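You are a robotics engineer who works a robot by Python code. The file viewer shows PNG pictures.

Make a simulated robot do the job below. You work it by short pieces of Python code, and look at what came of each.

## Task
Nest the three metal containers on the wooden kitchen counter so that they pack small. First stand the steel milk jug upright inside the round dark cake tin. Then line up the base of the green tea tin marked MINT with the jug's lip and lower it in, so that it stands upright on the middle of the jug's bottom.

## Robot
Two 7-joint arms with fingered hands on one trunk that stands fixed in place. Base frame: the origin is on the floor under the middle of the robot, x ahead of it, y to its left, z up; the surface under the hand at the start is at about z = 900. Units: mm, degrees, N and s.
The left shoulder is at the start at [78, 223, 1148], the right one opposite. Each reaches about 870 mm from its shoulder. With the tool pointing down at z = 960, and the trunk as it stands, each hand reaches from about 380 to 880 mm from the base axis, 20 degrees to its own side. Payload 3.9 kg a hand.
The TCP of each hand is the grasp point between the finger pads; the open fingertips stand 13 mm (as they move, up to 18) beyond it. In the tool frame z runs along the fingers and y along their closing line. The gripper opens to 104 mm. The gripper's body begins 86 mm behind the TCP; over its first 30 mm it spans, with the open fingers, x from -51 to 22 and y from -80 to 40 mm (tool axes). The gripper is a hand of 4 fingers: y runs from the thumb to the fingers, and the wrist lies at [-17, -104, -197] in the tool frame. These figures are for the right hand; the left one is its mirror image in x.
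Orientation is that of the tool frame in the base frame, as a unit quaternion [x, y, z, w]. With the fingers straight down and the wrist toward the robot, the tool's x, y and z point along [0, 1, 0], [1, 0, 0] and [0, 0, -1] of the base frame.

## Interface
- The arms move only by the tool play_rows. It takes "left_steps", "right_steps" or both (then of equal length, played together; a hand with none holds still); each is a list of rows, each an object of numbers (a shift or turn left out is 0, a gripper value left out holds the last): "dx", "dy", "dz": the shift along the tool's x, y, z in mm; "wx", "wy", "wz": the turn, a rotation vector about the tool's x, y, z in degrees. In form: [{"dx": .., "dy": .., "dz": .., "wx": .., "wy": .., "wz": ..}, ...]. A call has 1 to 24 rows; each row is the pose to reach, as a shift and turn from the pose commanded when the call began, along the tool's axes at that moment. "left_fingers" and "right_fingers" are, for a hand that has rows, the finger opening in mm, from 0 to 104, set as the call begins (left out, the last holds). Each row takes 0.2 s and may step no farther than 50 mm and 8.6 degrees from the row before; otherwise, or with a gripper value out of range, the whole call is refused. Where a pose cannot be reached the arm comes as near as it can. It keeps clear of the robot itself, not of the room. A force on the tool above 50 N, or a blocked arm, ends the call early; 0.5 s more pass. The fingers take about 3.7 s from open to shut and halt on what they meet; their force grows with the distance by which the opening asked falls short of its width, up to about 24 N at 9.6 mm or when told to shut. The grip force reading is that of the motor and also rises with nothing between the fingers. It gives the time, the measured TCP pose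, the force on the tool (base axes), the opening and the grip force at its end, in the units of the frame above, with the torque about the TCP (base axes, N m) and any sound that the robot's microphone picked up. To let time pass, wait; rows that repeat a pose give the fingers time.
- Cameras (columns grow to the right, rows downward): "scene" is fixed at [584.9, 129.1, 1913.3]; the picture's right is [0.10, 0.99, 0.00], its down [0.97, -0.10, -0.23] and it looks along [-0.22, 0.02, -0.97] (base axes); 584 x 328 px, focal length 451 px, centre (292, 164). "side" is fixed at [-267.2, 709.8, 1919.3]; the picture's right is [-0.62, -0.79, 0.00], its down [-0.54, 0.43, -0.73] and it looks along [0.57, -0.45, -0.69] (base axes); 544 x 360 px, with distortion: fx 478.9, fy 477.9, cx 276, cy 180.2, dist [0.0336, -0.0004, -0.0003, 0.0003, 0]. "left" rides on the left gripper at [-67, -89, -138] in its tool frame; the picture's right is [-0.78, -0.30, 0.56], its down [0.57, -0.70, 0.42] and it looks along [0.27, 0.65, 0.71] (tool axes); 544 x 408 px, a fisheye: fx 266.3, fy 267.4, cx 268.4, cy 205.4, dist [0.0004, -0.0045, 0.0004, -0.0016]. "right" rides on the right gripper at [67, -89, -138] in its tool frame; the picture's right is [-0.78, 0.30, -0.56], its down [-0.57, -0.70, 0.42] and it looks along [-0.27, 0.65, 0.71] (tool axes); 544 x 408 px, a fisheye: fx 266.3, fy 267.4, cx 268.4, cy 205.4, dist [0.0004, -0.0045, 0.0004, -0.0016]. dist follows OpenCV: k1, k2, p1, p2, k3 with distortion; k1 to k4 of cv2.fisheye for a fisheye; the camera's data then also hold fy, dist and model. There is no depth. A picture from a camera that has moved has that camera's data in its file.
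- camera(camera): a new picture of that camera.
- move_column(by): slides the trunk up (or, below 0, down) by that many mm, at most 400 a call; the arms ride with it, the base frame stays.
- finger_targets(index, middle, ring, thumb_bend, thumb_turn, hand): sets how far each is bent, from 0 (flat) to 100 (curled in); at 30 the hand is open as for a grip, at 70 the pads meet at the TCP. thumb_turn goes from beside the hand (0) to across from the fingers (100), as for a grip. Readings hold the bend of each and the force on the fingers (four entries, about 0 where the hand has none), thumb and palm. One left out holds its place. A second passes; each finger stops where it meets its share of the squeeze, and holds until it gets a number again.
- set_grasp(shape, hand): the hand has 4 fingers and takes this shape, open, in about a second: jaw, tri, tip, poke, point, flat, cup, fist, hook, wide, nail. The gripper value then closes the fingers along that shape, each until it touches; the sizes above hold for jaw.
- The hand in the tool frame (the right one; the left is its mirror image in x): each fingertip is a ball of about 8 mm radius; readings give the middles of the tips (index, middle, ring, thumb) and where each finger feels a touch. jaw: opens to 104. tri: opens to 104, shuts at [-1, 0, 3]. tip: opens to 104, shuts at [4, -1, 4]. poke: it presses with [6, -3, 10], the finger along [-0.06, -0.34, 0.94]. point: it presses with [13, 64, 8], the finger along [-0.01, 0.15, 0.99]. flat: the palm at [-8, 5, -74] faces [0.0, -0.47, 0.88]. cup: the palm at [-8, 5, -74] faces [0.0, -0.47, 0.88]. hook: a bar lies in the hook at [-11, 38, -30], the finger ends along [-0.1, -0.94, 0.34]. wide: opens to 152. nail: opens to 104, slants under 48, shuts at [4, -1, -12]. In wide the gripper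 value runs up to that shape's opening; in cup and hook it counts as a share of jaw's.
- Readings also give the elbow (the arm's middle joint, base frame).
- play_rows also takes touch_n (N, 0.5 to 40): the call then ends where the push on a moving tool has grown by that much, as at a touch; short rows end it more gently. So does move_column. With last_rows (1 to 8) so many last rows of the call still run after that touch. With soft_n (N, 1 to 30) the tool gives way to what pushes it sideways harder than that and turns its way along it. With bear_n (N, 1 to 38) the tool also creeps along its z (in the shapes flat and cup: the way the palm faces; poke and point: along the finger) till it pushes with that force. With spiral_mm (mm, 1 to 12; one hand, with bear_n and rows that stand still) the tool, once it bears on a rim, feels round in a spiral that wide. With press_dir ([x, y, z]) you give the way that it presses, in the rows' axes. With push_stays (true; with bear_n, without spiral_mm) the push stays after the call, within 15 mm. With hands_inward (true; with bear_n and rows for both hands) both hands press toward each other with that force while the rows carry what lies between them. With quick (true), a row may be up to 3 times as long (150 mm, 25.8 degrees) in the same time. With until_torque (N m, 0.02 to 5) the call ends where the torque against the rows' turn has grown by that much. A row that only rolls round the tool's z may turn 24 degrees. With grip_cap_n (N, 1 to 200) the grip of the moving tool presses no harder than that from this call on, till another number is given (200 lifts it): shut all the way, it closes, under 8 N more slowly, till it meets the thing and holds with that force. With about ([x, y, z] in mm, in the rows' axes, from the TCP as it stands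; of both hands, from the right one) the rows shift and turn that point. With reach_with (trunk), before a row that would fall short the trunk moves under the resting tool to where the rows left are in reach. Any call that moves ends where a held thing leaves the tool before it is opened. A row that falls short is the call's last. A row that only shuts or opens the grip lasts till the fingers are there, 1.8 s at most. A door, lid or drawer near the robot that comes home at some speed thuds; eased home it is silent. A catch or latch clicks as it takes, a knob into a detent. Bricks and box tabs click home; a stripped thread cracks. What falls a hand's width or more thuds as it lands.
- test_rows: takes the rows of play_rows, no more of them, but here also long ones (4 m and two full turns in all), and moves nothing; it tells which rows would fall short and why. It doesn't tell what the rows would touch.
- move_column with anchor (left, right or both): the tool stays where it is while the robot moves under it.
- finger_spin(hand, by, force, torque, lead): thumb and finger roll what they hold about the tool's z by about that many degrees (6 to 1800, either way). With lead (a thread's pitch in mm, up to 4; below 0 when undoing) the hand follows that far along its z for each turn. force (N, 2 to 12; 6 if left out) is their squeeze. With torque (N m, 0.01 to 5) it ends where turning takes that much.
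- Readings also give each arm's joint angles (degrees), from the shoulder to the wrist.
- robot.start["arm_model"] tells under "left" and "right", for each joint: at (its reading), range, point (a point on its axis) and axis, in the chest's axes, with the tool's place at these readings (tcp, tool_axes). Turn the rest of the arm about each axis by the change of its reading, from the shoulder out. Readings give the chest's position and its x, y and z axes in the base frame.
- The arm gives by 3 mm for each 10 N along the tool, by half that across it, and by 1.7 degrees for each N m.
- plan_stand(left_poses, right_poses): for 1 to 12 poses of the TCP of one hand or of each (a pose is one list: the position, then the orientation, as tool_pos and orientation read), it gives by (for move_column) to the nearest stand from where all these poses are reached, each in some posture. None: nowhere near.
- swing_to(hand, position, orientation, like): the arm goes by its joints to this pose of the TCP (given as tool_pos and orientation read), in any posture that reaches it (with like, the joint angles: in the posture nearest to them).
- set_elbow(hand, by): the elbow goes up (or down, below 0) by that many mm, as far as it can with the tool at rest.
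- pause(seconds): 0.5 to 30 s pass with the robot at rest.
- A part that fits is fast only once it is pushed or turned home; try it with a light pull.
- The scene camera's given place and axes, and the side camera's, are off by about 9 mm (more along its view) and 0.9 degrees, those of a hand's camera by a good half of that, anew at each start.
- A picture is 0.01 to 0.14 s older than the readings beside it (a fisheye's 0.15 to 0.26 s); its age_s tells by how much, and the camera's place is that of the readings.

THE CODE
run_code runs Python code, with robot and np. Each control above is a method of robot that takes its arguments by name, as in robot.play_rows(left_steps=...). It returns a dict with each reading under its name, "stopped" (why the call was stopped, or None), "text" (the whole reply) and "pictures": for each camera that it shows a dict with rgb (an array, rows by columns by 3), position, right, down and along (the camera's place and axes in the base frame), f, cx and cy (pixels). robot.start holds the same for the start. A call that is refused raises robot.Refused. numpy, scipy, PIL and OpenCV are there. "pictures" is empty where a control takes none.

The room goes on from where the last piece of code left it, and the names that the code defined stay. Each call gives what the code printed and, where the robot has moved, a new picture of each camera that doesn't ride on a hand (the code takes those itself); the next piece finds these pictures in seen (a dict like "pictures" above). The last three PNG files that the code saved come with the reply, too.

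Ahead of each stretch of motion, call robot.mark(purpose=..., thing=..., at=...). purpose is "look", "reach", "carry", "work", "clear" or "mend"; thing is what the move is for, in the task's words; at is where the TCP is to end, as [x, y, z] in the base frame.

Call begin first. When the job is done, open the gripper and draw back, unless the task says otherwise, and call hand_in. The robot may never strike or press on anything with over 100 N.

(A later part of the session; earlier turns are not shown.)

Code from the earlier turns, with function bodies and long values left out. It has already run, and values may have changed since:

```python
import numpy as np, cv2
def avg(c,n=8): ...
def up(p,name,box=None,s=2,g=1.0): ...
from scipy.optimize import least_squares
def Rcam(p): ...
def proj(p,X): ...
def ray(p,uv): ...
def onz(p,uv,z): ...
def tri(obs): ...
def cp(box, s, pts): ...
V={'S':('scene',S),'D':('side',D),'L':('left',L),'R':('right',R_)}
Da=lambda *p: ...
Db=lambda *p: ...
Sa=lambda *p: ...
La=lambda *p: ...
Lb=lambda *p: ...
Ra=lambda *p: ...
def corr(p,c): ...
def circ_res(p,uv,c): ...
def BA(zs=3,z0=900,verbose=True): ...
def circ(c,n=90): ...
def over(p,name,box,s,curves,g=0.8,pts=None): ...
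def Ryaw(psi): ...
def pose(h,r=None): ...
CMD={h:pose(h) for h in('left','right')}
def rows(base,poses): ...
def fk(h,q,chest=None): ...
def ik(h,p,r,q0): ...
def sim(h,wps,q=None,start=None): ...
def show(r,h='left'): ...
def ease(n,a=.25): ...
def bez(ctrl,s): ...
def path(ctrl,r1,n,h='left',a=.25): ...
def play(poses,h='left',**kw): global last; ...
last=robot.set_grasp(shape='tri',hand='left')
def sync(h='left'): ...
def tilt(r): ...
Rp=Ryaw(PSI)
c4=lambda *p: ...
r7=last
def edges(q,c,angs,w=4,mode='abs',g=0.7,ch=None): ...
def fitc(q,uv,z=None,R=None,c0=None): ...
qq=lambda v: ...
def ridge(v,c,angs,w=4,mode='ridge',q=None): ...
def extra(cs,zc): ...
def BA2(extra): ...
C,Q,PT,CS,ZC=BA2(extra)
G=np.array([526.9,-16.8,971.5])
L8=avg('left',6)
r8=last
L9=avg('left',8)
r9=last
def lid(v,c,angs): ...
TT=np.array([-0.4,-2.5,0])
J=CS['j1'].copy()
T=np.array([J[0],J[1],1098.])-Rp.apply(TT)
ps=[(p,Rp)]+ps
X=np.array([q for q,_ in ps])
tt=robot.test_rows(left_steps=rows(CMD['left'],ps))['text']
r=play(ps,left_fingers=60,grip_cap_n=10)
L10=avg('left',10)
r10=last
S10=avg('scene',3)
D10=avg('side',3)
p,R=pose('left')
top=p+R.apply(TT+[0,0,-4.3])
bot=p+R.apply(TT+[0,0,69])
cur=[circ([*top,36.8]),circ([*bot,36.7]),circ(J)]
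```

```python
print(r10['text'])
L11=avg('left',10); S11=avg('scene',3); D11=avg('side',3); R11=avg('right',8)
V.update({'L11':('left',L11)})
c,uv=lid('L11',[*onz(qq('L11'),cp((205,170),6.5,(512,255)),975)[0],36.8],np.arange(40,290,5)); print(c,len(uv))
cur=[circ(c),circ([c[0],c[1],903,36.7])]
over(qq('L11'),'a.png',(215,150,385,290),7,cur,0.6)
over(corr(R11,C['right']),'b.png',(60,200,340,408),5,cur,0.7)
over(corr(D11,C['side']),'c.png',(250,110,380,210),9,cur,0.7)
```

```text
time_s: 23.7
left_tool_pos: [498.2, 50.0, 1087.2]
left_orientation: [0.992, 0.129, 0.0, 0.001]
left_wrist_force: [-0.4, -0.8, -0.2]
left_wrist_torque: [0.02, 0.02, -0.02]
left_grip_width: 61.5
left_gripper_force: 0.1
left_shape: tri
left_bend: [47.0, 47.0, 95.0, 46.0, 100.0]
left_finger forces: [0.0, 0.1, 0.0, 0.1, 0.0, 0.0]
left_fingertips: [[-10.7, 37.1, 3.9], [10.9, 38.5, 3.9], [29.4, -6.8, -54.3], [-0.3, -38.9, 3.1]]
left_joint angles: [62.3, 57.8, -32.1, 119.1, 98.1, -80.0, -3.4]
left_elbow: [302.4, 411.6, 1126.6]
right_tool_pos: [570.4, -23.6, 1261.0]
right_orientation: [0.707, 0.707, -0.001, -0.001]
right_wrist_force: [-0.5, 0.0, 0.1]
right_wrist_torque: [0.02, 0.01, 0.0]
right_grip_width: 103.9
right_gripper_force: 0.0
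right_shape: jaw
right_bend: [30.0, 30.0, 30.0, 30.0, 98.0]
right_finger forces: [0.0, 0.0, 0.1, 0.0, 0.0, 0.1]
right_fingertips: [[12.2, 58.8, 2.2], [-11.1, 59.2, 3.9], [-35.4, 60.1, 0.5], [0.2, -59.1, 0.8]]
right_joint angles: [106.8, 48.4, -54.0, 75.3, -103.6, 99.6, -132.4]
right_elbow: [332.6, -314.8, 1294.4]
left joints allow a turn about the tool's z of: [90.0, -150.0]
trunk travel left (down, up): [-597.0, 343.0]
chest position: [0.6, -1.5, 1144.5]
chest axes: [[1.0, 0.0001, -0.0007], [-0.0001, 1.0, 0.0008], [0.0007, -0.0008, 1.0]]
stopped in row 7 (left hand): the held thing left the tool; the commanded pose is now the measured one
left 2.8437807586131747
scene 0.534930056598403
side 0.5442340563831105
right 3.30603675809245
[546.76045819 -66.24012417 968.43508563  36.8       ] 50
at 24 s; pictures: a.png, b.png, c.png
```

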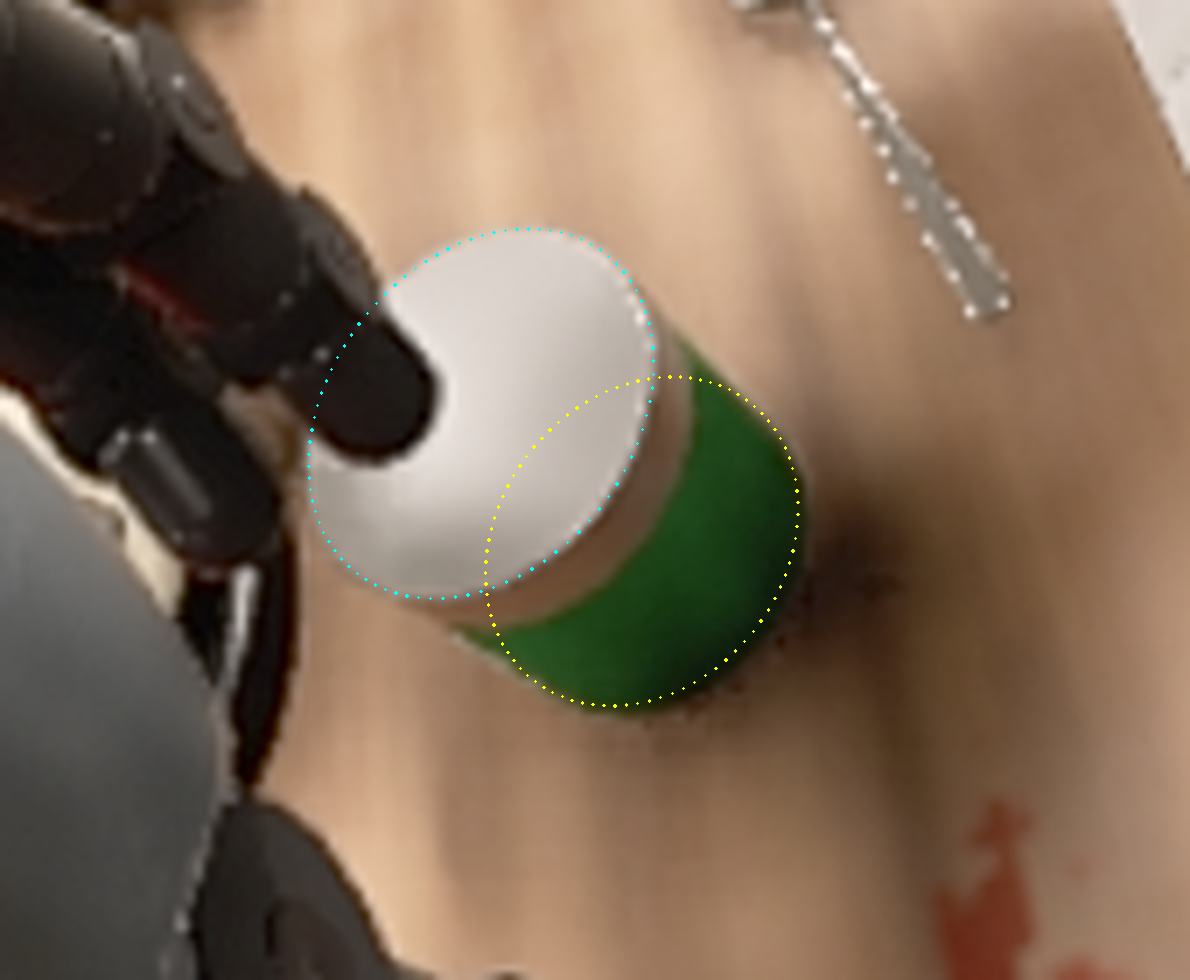

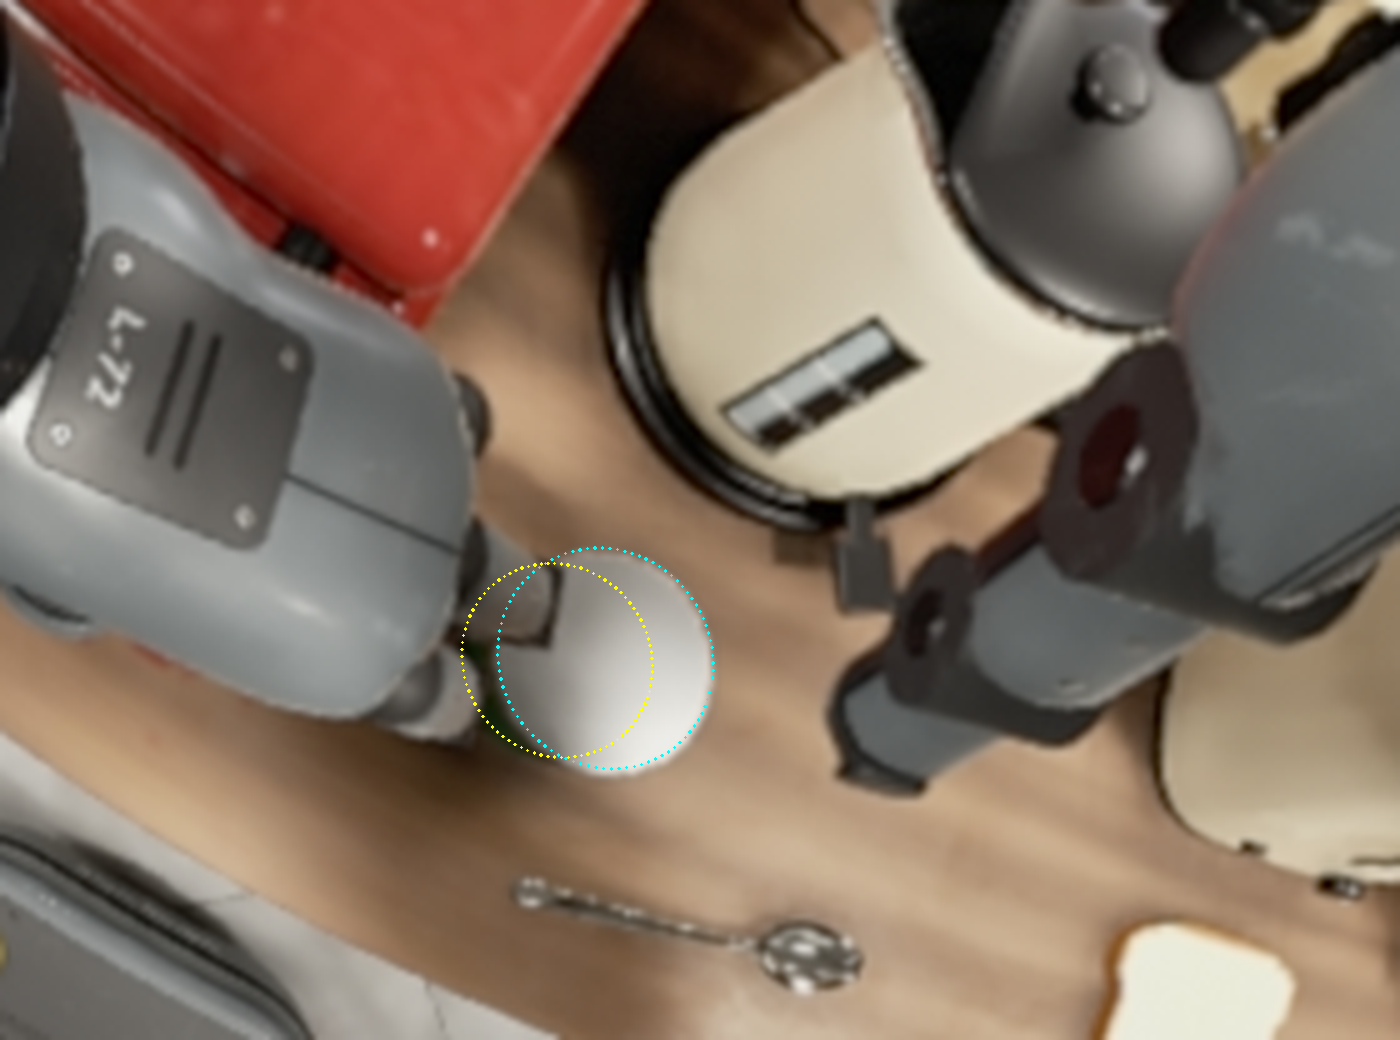

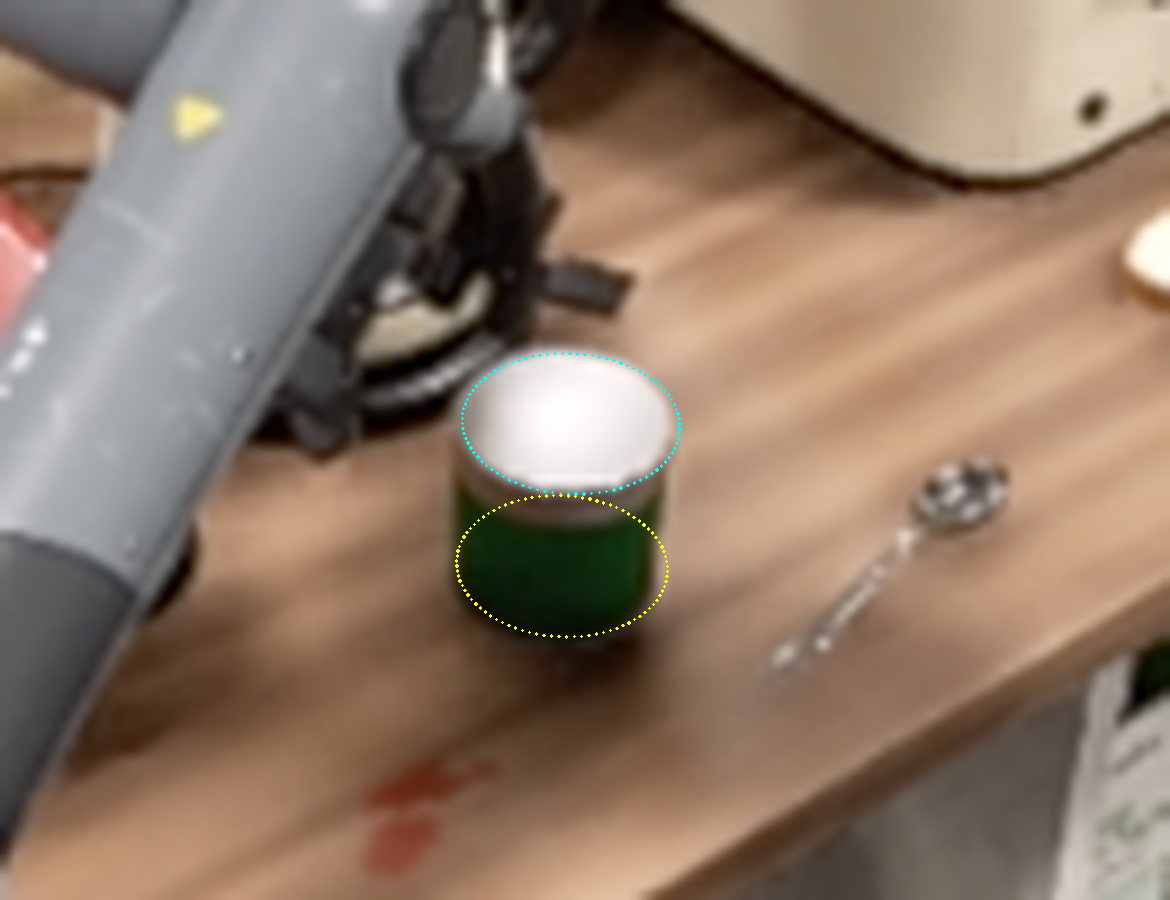

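```python
cL,_=fitc(qq('L11'),uv,z=974.5,c0=c); print('L',cL.round(1))
qR=corr(R11,C['right']); cR=cL.copy()
for it in range(3):
    u2,_=edges(qR,cR,np.arange(-200,0,10),2); cR,e=fitc(qR,u2,z=974.5,c0=cR)
print('R',cR.round(1))
assert np.linalg.norm(cL[:2]-cR[:2])<4
tc=(cL+cR)/2
sync(); p=CMD['left'][0]
G=np.array([tc[0],tc[1],966.5])-Rp.apply([0,-1.5,0])
ps=path([[G[0]-8,G[1]+15,1030],G+[0,0,55],G+[0,0,35],G],Rp,10)
X=np.array([q for q,_ in ps]); print(X.round(0))
assert all(q[2]>995 or np.linalg.norm(q[:2]-G[:2])<6 for q in X)
tt=robot.test_rows(left_steps=rows(CMD['left'],ps))['text']; print(tt)
assert tt.startswith('every row')
robot.mark(purpose='mend',thing='green tea tin marked MINT',at=G.tolist())
r=play(ps,left_fingers=98)
L12=avg('left',8); r12=last; V['L12']=('left',L12)
c12,uv=lid('L12',[tc[0],tc[1],974.5,36.9],np.arange(120,295,5)); p,R=pose('left'); h=R.inv().apply(c12[:3]-p); print('tin in tool',h.round(1),len(uv))
if not r['stopped'] and max(r['left_finger forces'])<1 and abs(h[0])<2.5 and abs(h[1]+1.5)<3.5:
    r=play([CMD['left']]*4,left_fingers=55,grip_cap_n=17)
    L13=avg('left',8); r13=last; V['L13']=('left',L13)
    c13,uv=lid('L13',c12,np.arange(135,295,5)); p,R=pose('left'); print('tin in tool',R.inv().apply(c13[:3]-p).round(1),len(uv))
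    over(qq('L13'),'b.png',(205,150,400,370),5,[circ(c13),circ([c13[0],c13[1],902,36.7])],0.6)
over(qq('L12'),'a.png',(205,150,400,370),5,[circ(c12),circ([c12[0],c12[1],902,36.7])],0.6)
```

```text
L [543.6 -61.9 974.5  35.9]
R [544.2 -65.  974.5  36.7]
[[ 500.   44. 1084.]
 [ 506.   31. 1076.]
 [ 513.   12. 1065.]
 [ 520.   -7. 1054.]
 [ 528.  -26. 1042.]
 [ 535.  -44. 1029.]
 [ 542.  -59. 1012.]
 [ 544.  -64.  990.]
 [ 544.  -65.  974.]
 [ 544.  -65.  966.]]
every row is in reach
left fingertips at the last pose, as now bent (base frame): [[544.0, -104.0, 962.0], [564.0, -99.0, 962.0], [571.0, -51.0, 1020.0], [534.0, -28.0, 963.0]]
t 26.1 stopped None
  tool_pos [543.7, -66.0, 965.5]
  orientation [0.992, 0.129, 0.0, 0.001]
  wrist_force [-0.1, 0.3, -0.6]
  wrist_torque [-0.01, 0.05, 0.0]
  grip_width 94.5
  gripper_force 0.0
  bend [33.0, 32.0, 95.0, 35.0, 98.0]
  finger forces [0.0, 0.1, 0.0, 0.0, 0.0, 0.0]
  fingertips [[-12.5, 55.5, 4.1], [10.7, 56.5, 3.8], [29.4, -6.8, -54.3], [-0.1, -56.8, 1.9]]
  joint angles [63.9, 37.9, -51.2, 104.8, 78.1, -68.7, -2.8]
  chest [-0.9, 0.5, 1145.0]
  + left joints allow a turn about the tool's z of [110.0, -180.0]
left 4.333079254747334
tin in tool [ 1.5 -4.7 -8. ] 29
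t 27.8 stopped None
  tool_pos [543.8, -66.3, 965.4]
  orientation [0.992, 0.129, -0.001, 0.002]
  wrist_force [0.0, 0.5, 0.6]
  wrist_torque [-0.04, -0.03, -0.02]
  grip_width 66.1
  gripper_force 17.4
  bend [43.0, 44.0, 100.0, 46.0, 100.0]
  finger forces [8.2, 8.1, 0.0, 0.0, 16.0, 0.0]
  fingertips [[-10.3, 42.1, 4.1], [10.3, 40.7, 3.3], [29.7, -5.4, -62.0], [0.9, -38.8, 2.6]]
  joint angles [63.8, 37.9, -51.2, 104.8, 78.1, -68.6, -2.8]
  chest [-0.8, 0.5, 1145.0]
  + left_mean force [0.1, -0.02, -0.02]
  + left_touch [[-8.6, 36.9, 4.5], [9.6, 35.8, 3.9], None, [-0.2, -33.1, 3.0]]
  + right_mean force [-0.04, 0.22, 0.02]
  + left joints allow a turn about the tool's z of [110.0, -180.0]
left 3.922801546597497
tin in tool [ -4.1  -9.9 -18.5] 18
at 28 s; pictures: scene, side, b.png, a.png
```

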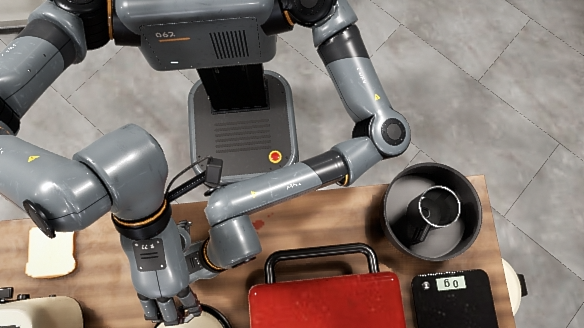

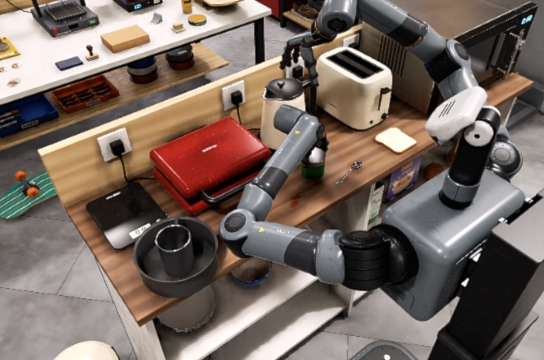

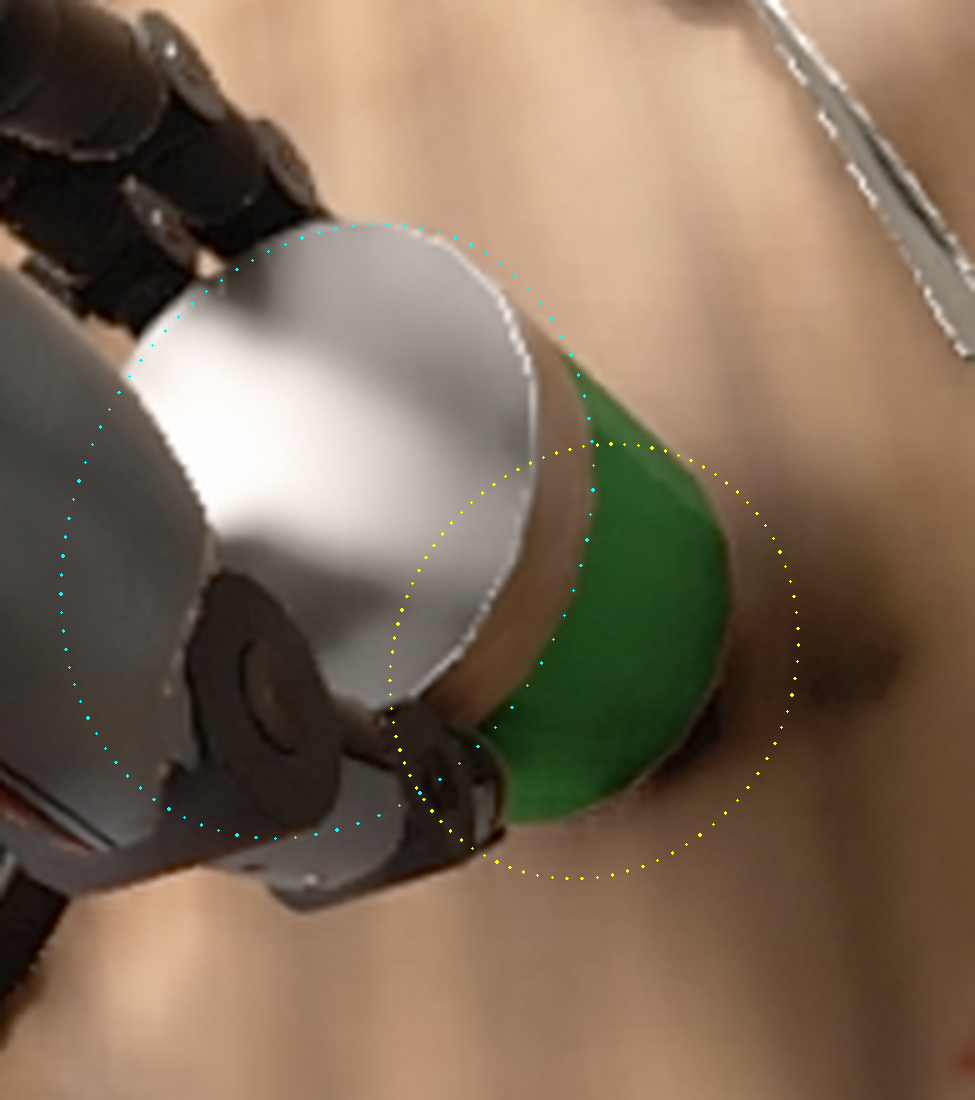

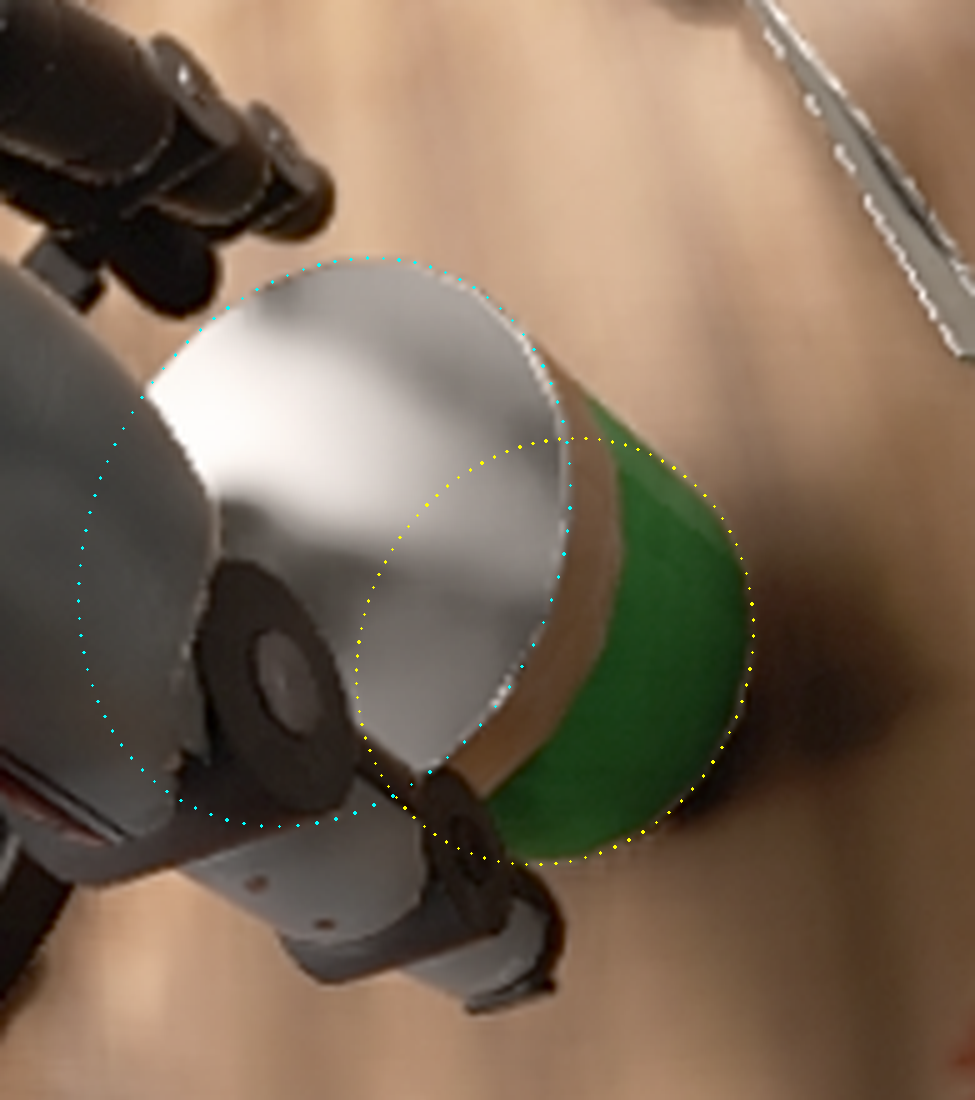

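```python
def tinpose(v,rr,g=(1,2,-8),gb=None,bottom=True):
    p,R=pose('left',rr); q=qq(v)
    c,uv=lid(v,[*(p+R.apply(g)),36.9],np.arange(130,295,5)); top=R.inv().apply(c[:3]-p)
    out=[top]; cv=[circ(c)]
    if bottom:
        b=np.array([c[0],c[1],c[2]-71,36.7])
        for it in range(3):
            u2,_=edges(q,b,np.arange(135,220,5),4 if it==0 else 2,'green')
            s=least_squares(lambda x:circ_res(q,u2,np.array([x[0],x[1],b[2],b[3]])),b[:2],loss='cauchy',f_scale=.4); b[:2]=s.x
        out.append(R.inv().apply(b[:3]-p)); cv.append(circ(b))
    print(v,'top',top.round(1),len(uv),'bottom',out[-1].round(1)); return out,cv
tinpose('L12',r12,(1.5,-4.7,-8))
o13,cv=tinpose('L13',r13)
sync(); p=CMD['left'][0]
robot.mark(purpose='carry',thing='green tea tin marked MINT',at=[488,443,1095])
r=play([(p+[0,0,d],Rp) for d in(2,6,11,15)])
L14=avg('left',8); r14=last; V['L14']=('left',L14)
o14,cv=tinpose('L14',r14,o13[0])
over(qq('L14'),'a.png',(205,150,400,370),5,cv,0.6)
```

```text
L12 top [ 1.4 -4.8 -8. ] 27 bottom [ 2.2 -4.2 63. ]
L13 top [ 2.1  4.  -6.8] 32 bottom [ 2.7  3.1 64.2]
t 29.0 stopped None
  tool_pos [543.6, -67.6, 981.7]
  orientation [0.991, 0.134, 0.0, -0.002]
  wrist_force [0.3, 0.6, -0.3]
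  wrist_torque [0.04, 0.01, 0.02]
  grip_width 66.1
  gripper_force 17.1
  bend [43.0, 44.0, 100.0, 46.0, 100.0]
  finger forces [8.2, 8.1, 0.0, 0.1, 16.0, 0.0]
  fingertips [[-10.3, 42.1, 4.1], [10.3, 40.7, 3.3], [30.0, -5.1, -64.5], [-0.3, -38.6, 2.8]]
  joint angles [65.5, 37.8, -50.5, 104.8, 78.8, -70.3, -1.5]
  chest [-0.7, 0.4, 1145.0]
  + left_touch [[-8.5, 36.4, 3.6], [10.2, 36.5, 3.7], None, [0.5, -32.8, 2.4]]
  + left joints allow a turn about the tool's z of [110.0, -180.0]
left 4.575022705013712
L14 top [ 4.   3.7 -6.5] 24 bottom [ 3.7  2.9 64.5]
at 29 s; pictures: scene, side, a.png
```

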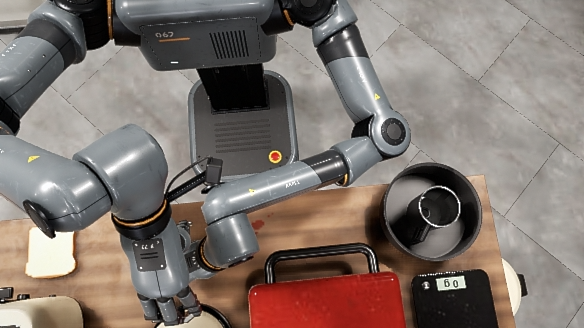

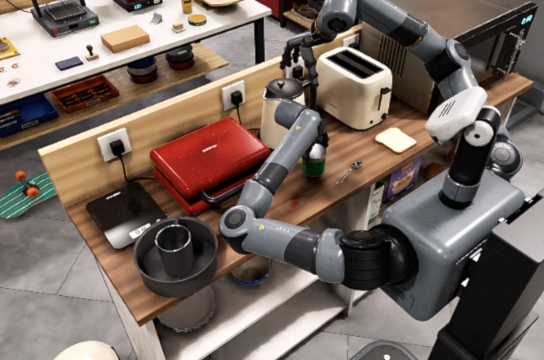

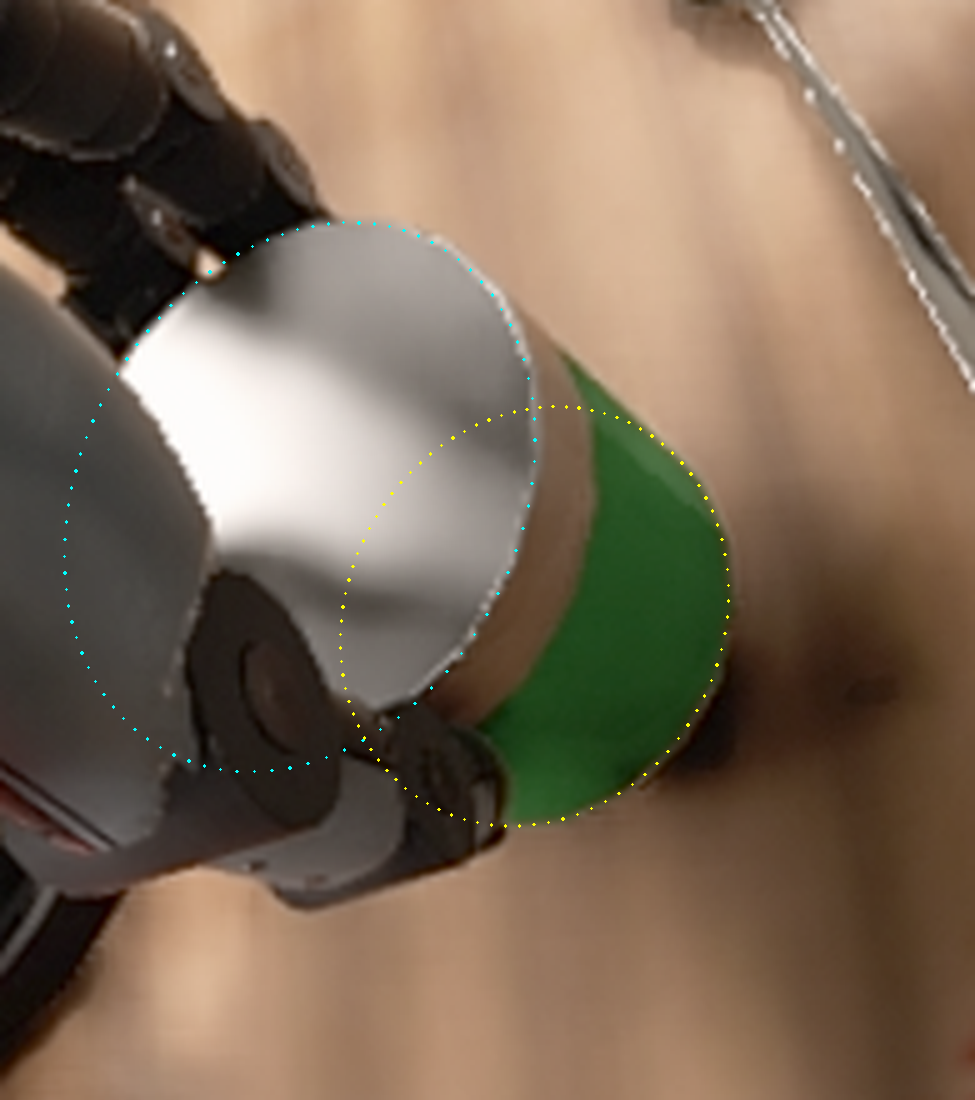

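```python
sync(); p=CMD['left'][0]
TT=np.array([2.3,2.5,0])
T=np.array([J[0],J[1],1093.])-Rp.apply(TT)
ps=path([[505,-20,1030],[465,120,1070],[480,270,1115],T+[0,-25,22],T],Rp,20,a=.3)
X=np.array([q for q,_ in ps]); print(X.round(0))
assert all((q[0]+40<535) or (q[2]-66>1003) for q in X if 60<q[1]<330)
assert all(q[2]>1092 for q in X if q[1]>350)
tt=robot.test_rows(left_steps=rows(CMD['left'],ps))['text']; print(tt)
assert tt.startswith('every row')
robot.mark(purpose='carry',thing='green tea tin marked MINT',at=T.tolist())
r=play(ps)
L15=avg('left',12); r15=last; V['L15']=('left',L15); S15=avg('scene',3); D15=avg('side',3)
o15,cv=tinpose('L15',r15,o13[0])
over(qq('L15'),'a.png',(205,170,400,350),6.5,cv+[circ(J)],0.55)
up(D15,'b.png',(110,170,240,300),8,0.6)
up(S15,'c.png',(380,150,520,280),8,0.6)
```

```text
[[ 540.  -63.  986.]
 [ 535.  -55.  993.]
 [ 527.  -41. 1002.]
 [ 518.  -20. 1013.]
 [ 509.    6. 1025.]
 [ 501.   38. 1038.]
 [ 494.   72. 1050.]
 [ 489.  106. 1060.]
 [ 486.  140. 1070.]
 [ 483.  175. 1078.]
 [ 482.  210. 1086.]
 [ 481.  245. 1092.]
 [ 481.  281. 1098.]
 [ 481.  316. 1102.]
 [ 482.  352. 1104.]
 [ 483.  383. 1105.]
 [ 484.  407. 1103.]
 [ 485.  425. 1100.]
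 [ 485.  437. 1096.]
 [ 485.  443. 1093.]]
every row is in reach
left fingertips at the last pose, as now bent (base frame): [[487.0, 402.0, 1087.0], [508.0, 409.0, 1087.0], [514.0, 458.0, 1155.0], [477.0, 483.0, 1088.0]]
t 33.5 stopped None
  tool_pos [486.1, 444.6, 1089.9]
  orientation [0.991, 0.13, -0.001, 0.002]
  wrist_force [-0.4, 0.6, -1.6]
  wrist_torque [0.0, 0.02, 0.01]
  grip_width 66.3
  gripper_force 16.8
  bend [43.0, 45.0, 100.0, 46.0, 99.0]
  finger forces [8.1, 7.6, 0.1, 0.1, 15.5, 0.1]
  fingertips [[-10.3, 42.1, 4.1], [10.3, 40.7, 3.3], [30.2, -4.2, -63.4], [-1.8, -39.3, 2.6]]
  joint angles [26.7, 86.6, 2.9, 87.8, 122.5, -100.9, -56.9]
  chest [-0.6, 1.0, 1148.9]
  + left_touch [[-9.1, 37.6, 3.1], [10.4, 36.2, 4.8], None, [-0.5, -34.2, 2.6]]
  + left joints allow a turn about the tool's z of [30.0, -220.0]
left 3.943524988271327
scene 0.5350606122449454
side 0.5443006495716309
L15 top [ 1.9  4.1 -5.8] 33 bottom [ 1.1  3.6 65.2]
at 33 s; pictures: scene, side, a.png, b.png, c.png
```

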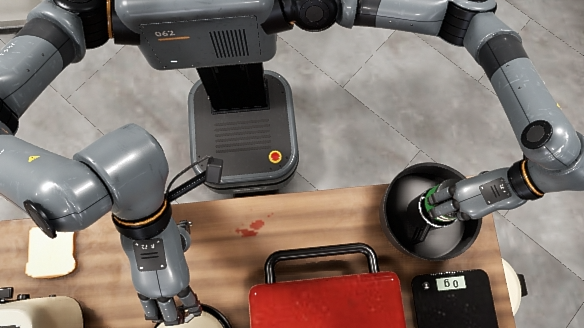

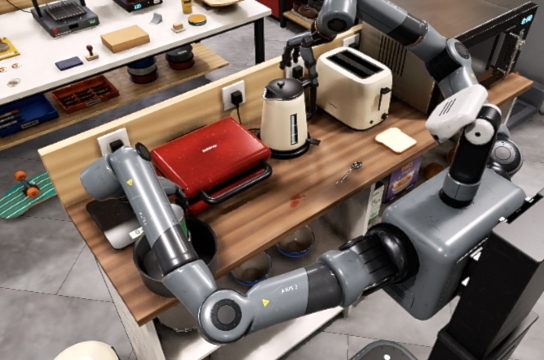

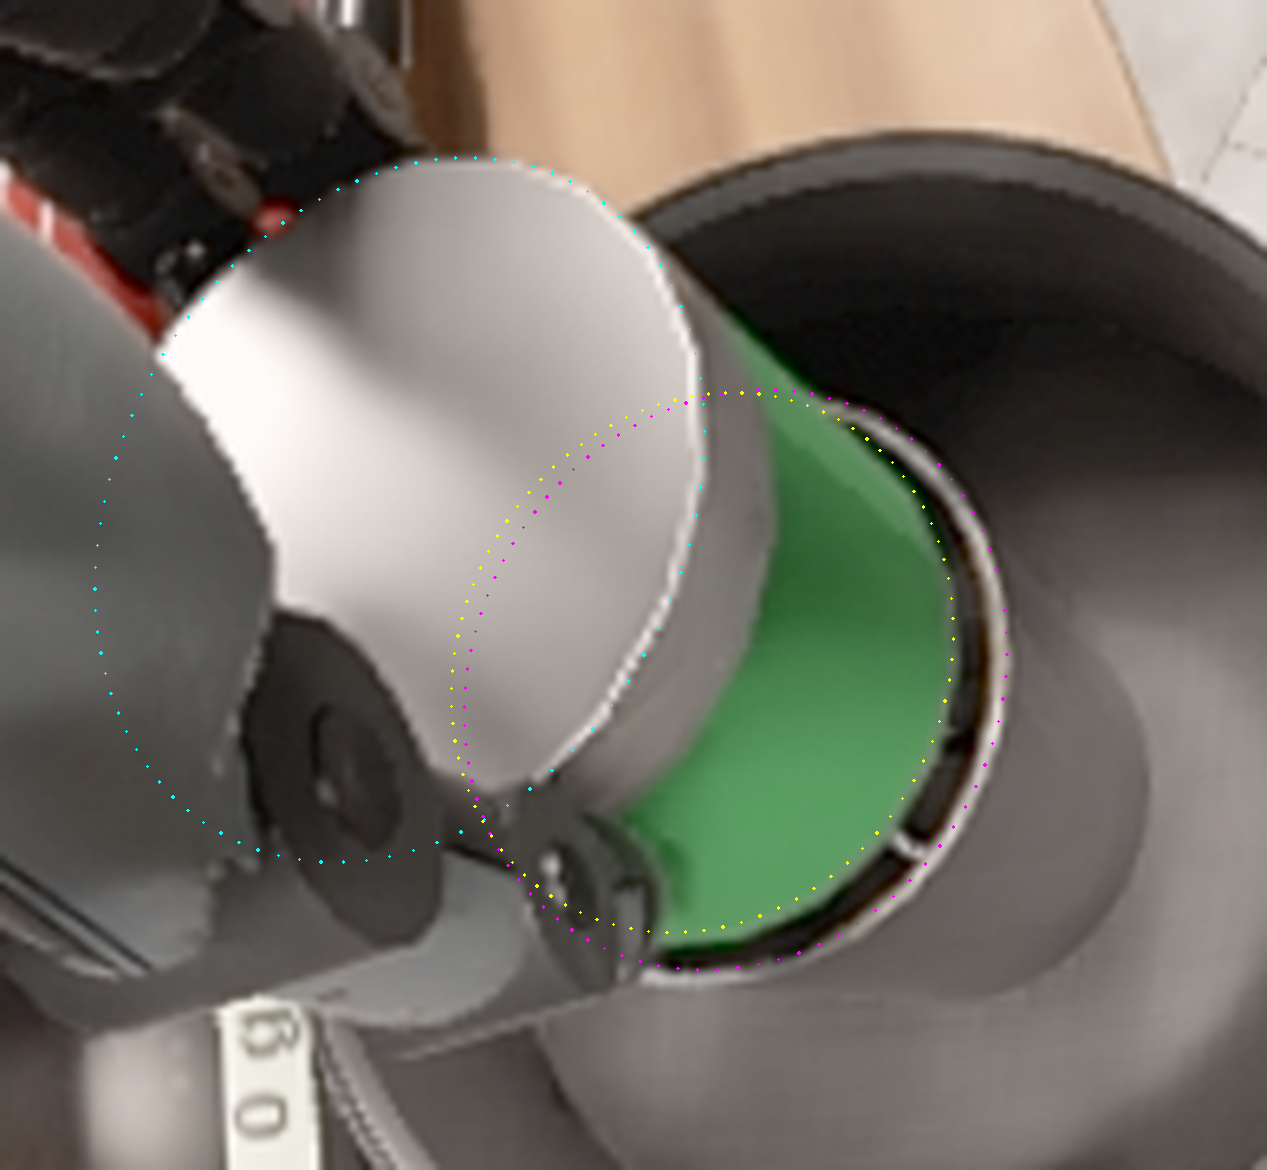

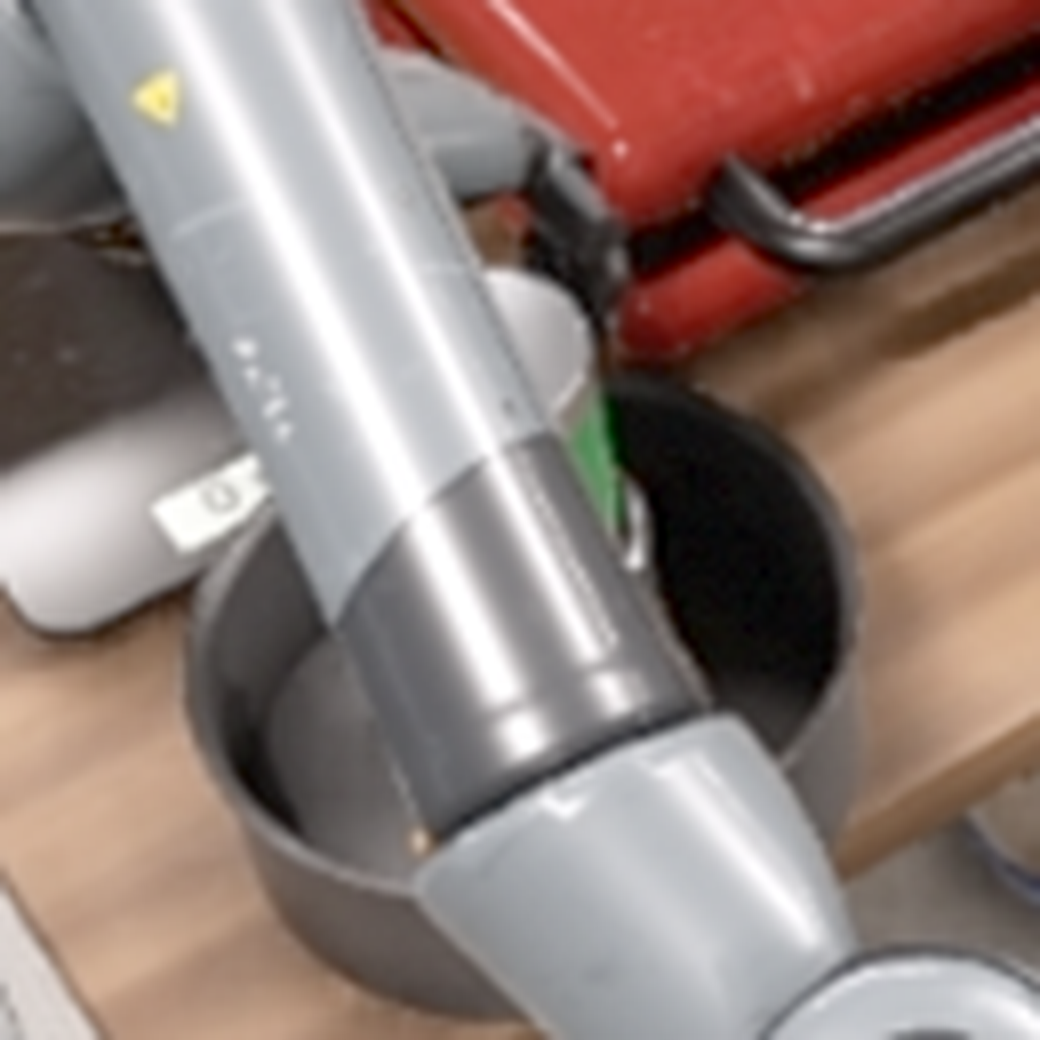

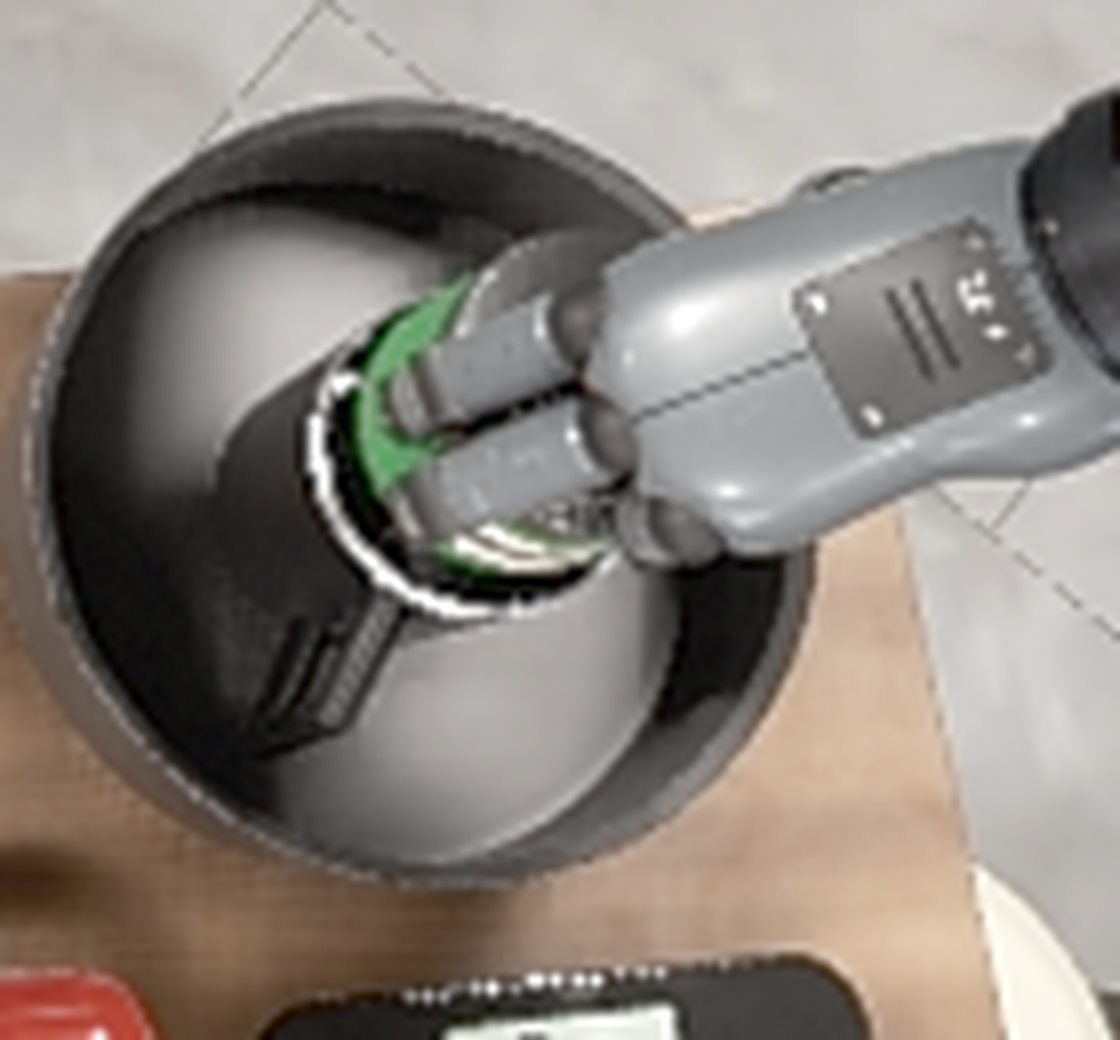

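```python
def fxy(q,c,angs,mode,w0=4,free=False):
    c=np.array(c,float)
    for it in range(3):
        u,st=edges(q,c,angs,w0 if it==0 else 2,mode)
        if free: c,e=fitc(q,u,z=c[2],c0=c)
        else:
            s=least_squares(lambda x:circ_res(q,u,np.array([x[0],x[1],c[2],c[3]])),c[:2],loss='cauchy',f_scale=.4); c[:2]=s.x; e=s.fun
    return c,np.median(np.abs(e)).round(2),u
q=qq('L15'); p,R=pose('left',r15)
for free in(False,True):
    cj,e,uj=fxy(q,J,np.arange(72,225,6),'ridge',3,free); print('jug L',cj.round(1),e)
for Rr,free in((36,False),(36.8,False),(36,True)):
    cb,e,ub=fxy(q,[488,442,1024.5,Rr],np.arange(80,205,5),'green',4,free); print('tin base L',cb.round(1),e)
for Rr,free in((36,False),(36.8,False),(36,True)):
    ct,e,ut=fxy(q,[488,442,1097.5,Rr],np.arange(130,300,5),'abs',4,free); print('tin top L',ct.round(1),e)
over(q,'a.png',(270,205,375,335),9,[circ(cj),circ(cb)],0.55,pts=ub)
q=corr(S15,C['scene'])
cj2,e,_=fxy(q,J,np.arange(-125,10,8),'ridge',2); print('jug S',cj2.round(1),e)
cb2,e,ub=fxy(q,[488,442,1024.5,36],np.r_[np.arange(-130,-70,8),-25,-18,-10],'green',2); print('tin S',cb2.round(1),e)
over(q,'b.png',(410,170,475,235),16,[circ(cj2),circ(cb2),circ([*cb2[:2],1097.5,36.5])],0.7)
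```

```text
jug L [ 489.   442.3 1014.5   40.9] 0.11
jug L [ 489.3  442.1 1014.5   41.2] 0.09
tin base L [ 488.1  442.8 1024.5   36. ] 0.2
tin base L [ 488.7  442.2 1024.5   36.8] 0.2
tin base L [ 490.4  440.3 1024.5   39.2] 0.36
tin top L [ 487.4  442.  1097.5   36. ] 0.25
tin top L [ 488.3  442.3 1097.5   36.8] 0.19
tin top L [ 487.8  442.1 1097.5   36.4] 0.19
Traceback (most recent call last):
  File "code29", line 17, in <module>
    over(q,'a.png',(270,205,375,335),9,[circ(cj),circ(cb)],0.55,pts=ub)
    ~~~~^^^^^^^^^^^^^^^^^^^^^^^^^^^^^^^^^^^^^^^^^^^^^^^^^^^^^^^^^^^^^^^
  File "code8", line 19, in over
    for u in (proj(p,pts)-o)*s: d.line([u[0]-6,u[1],u[0]+6,u[1]],fill='red'); d.line([u[0],u[1]-6,u[0],u[1]+6],fill='red')
              ~~~~^^^^^^^
  File "code4", line 8, in proj
    X=np.atleast_2d(np.asarray(X,float)); c=(X-np.asarray(p['position']))@Rcam(p).T
                                             ~^~~~~~~~~~~~~~~~~~~~~~~~~~
ValueError: operands could not be broadcast together with shapes (25,2) (3,)
at 33 s; pictures: none, as the robot has not moved
```

```python
q=corr(S15,C['scene'])
cj2,e,_=fxy(q,J,np.arange(-125,10,8),'ridge',2); print('jug S',cj2.round(1),e)
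cb2,e,ub=fxy(q,[488,442,1024.5,36],np.r_[np.arange(-130,-70,8),-25,-18,-10],'green',2); print('tin S',cb2.round(1),e)
over(q,'b.png',(410,170,475,235),16,[circ(J),circ([*J[:2],1024.5,36]),circ([*J[:2],1097.5,36.5])],0.7)
over(qq('L15'),'a.png',(215,180,375,335),7,[circ([489,442.3,1014.5,40.9]),circ([488.3,442.5,1024.5,36.4]),circ([488,442.2,1097.5,36.5])],0.55)
```

```text
jug S [ 487.9  441.6 1014.5   40.9] 0.1
tin S [ 485.5  442.4 1024.5   36. ] 0.23
at 33 s; pictures: b.png, a.png
```

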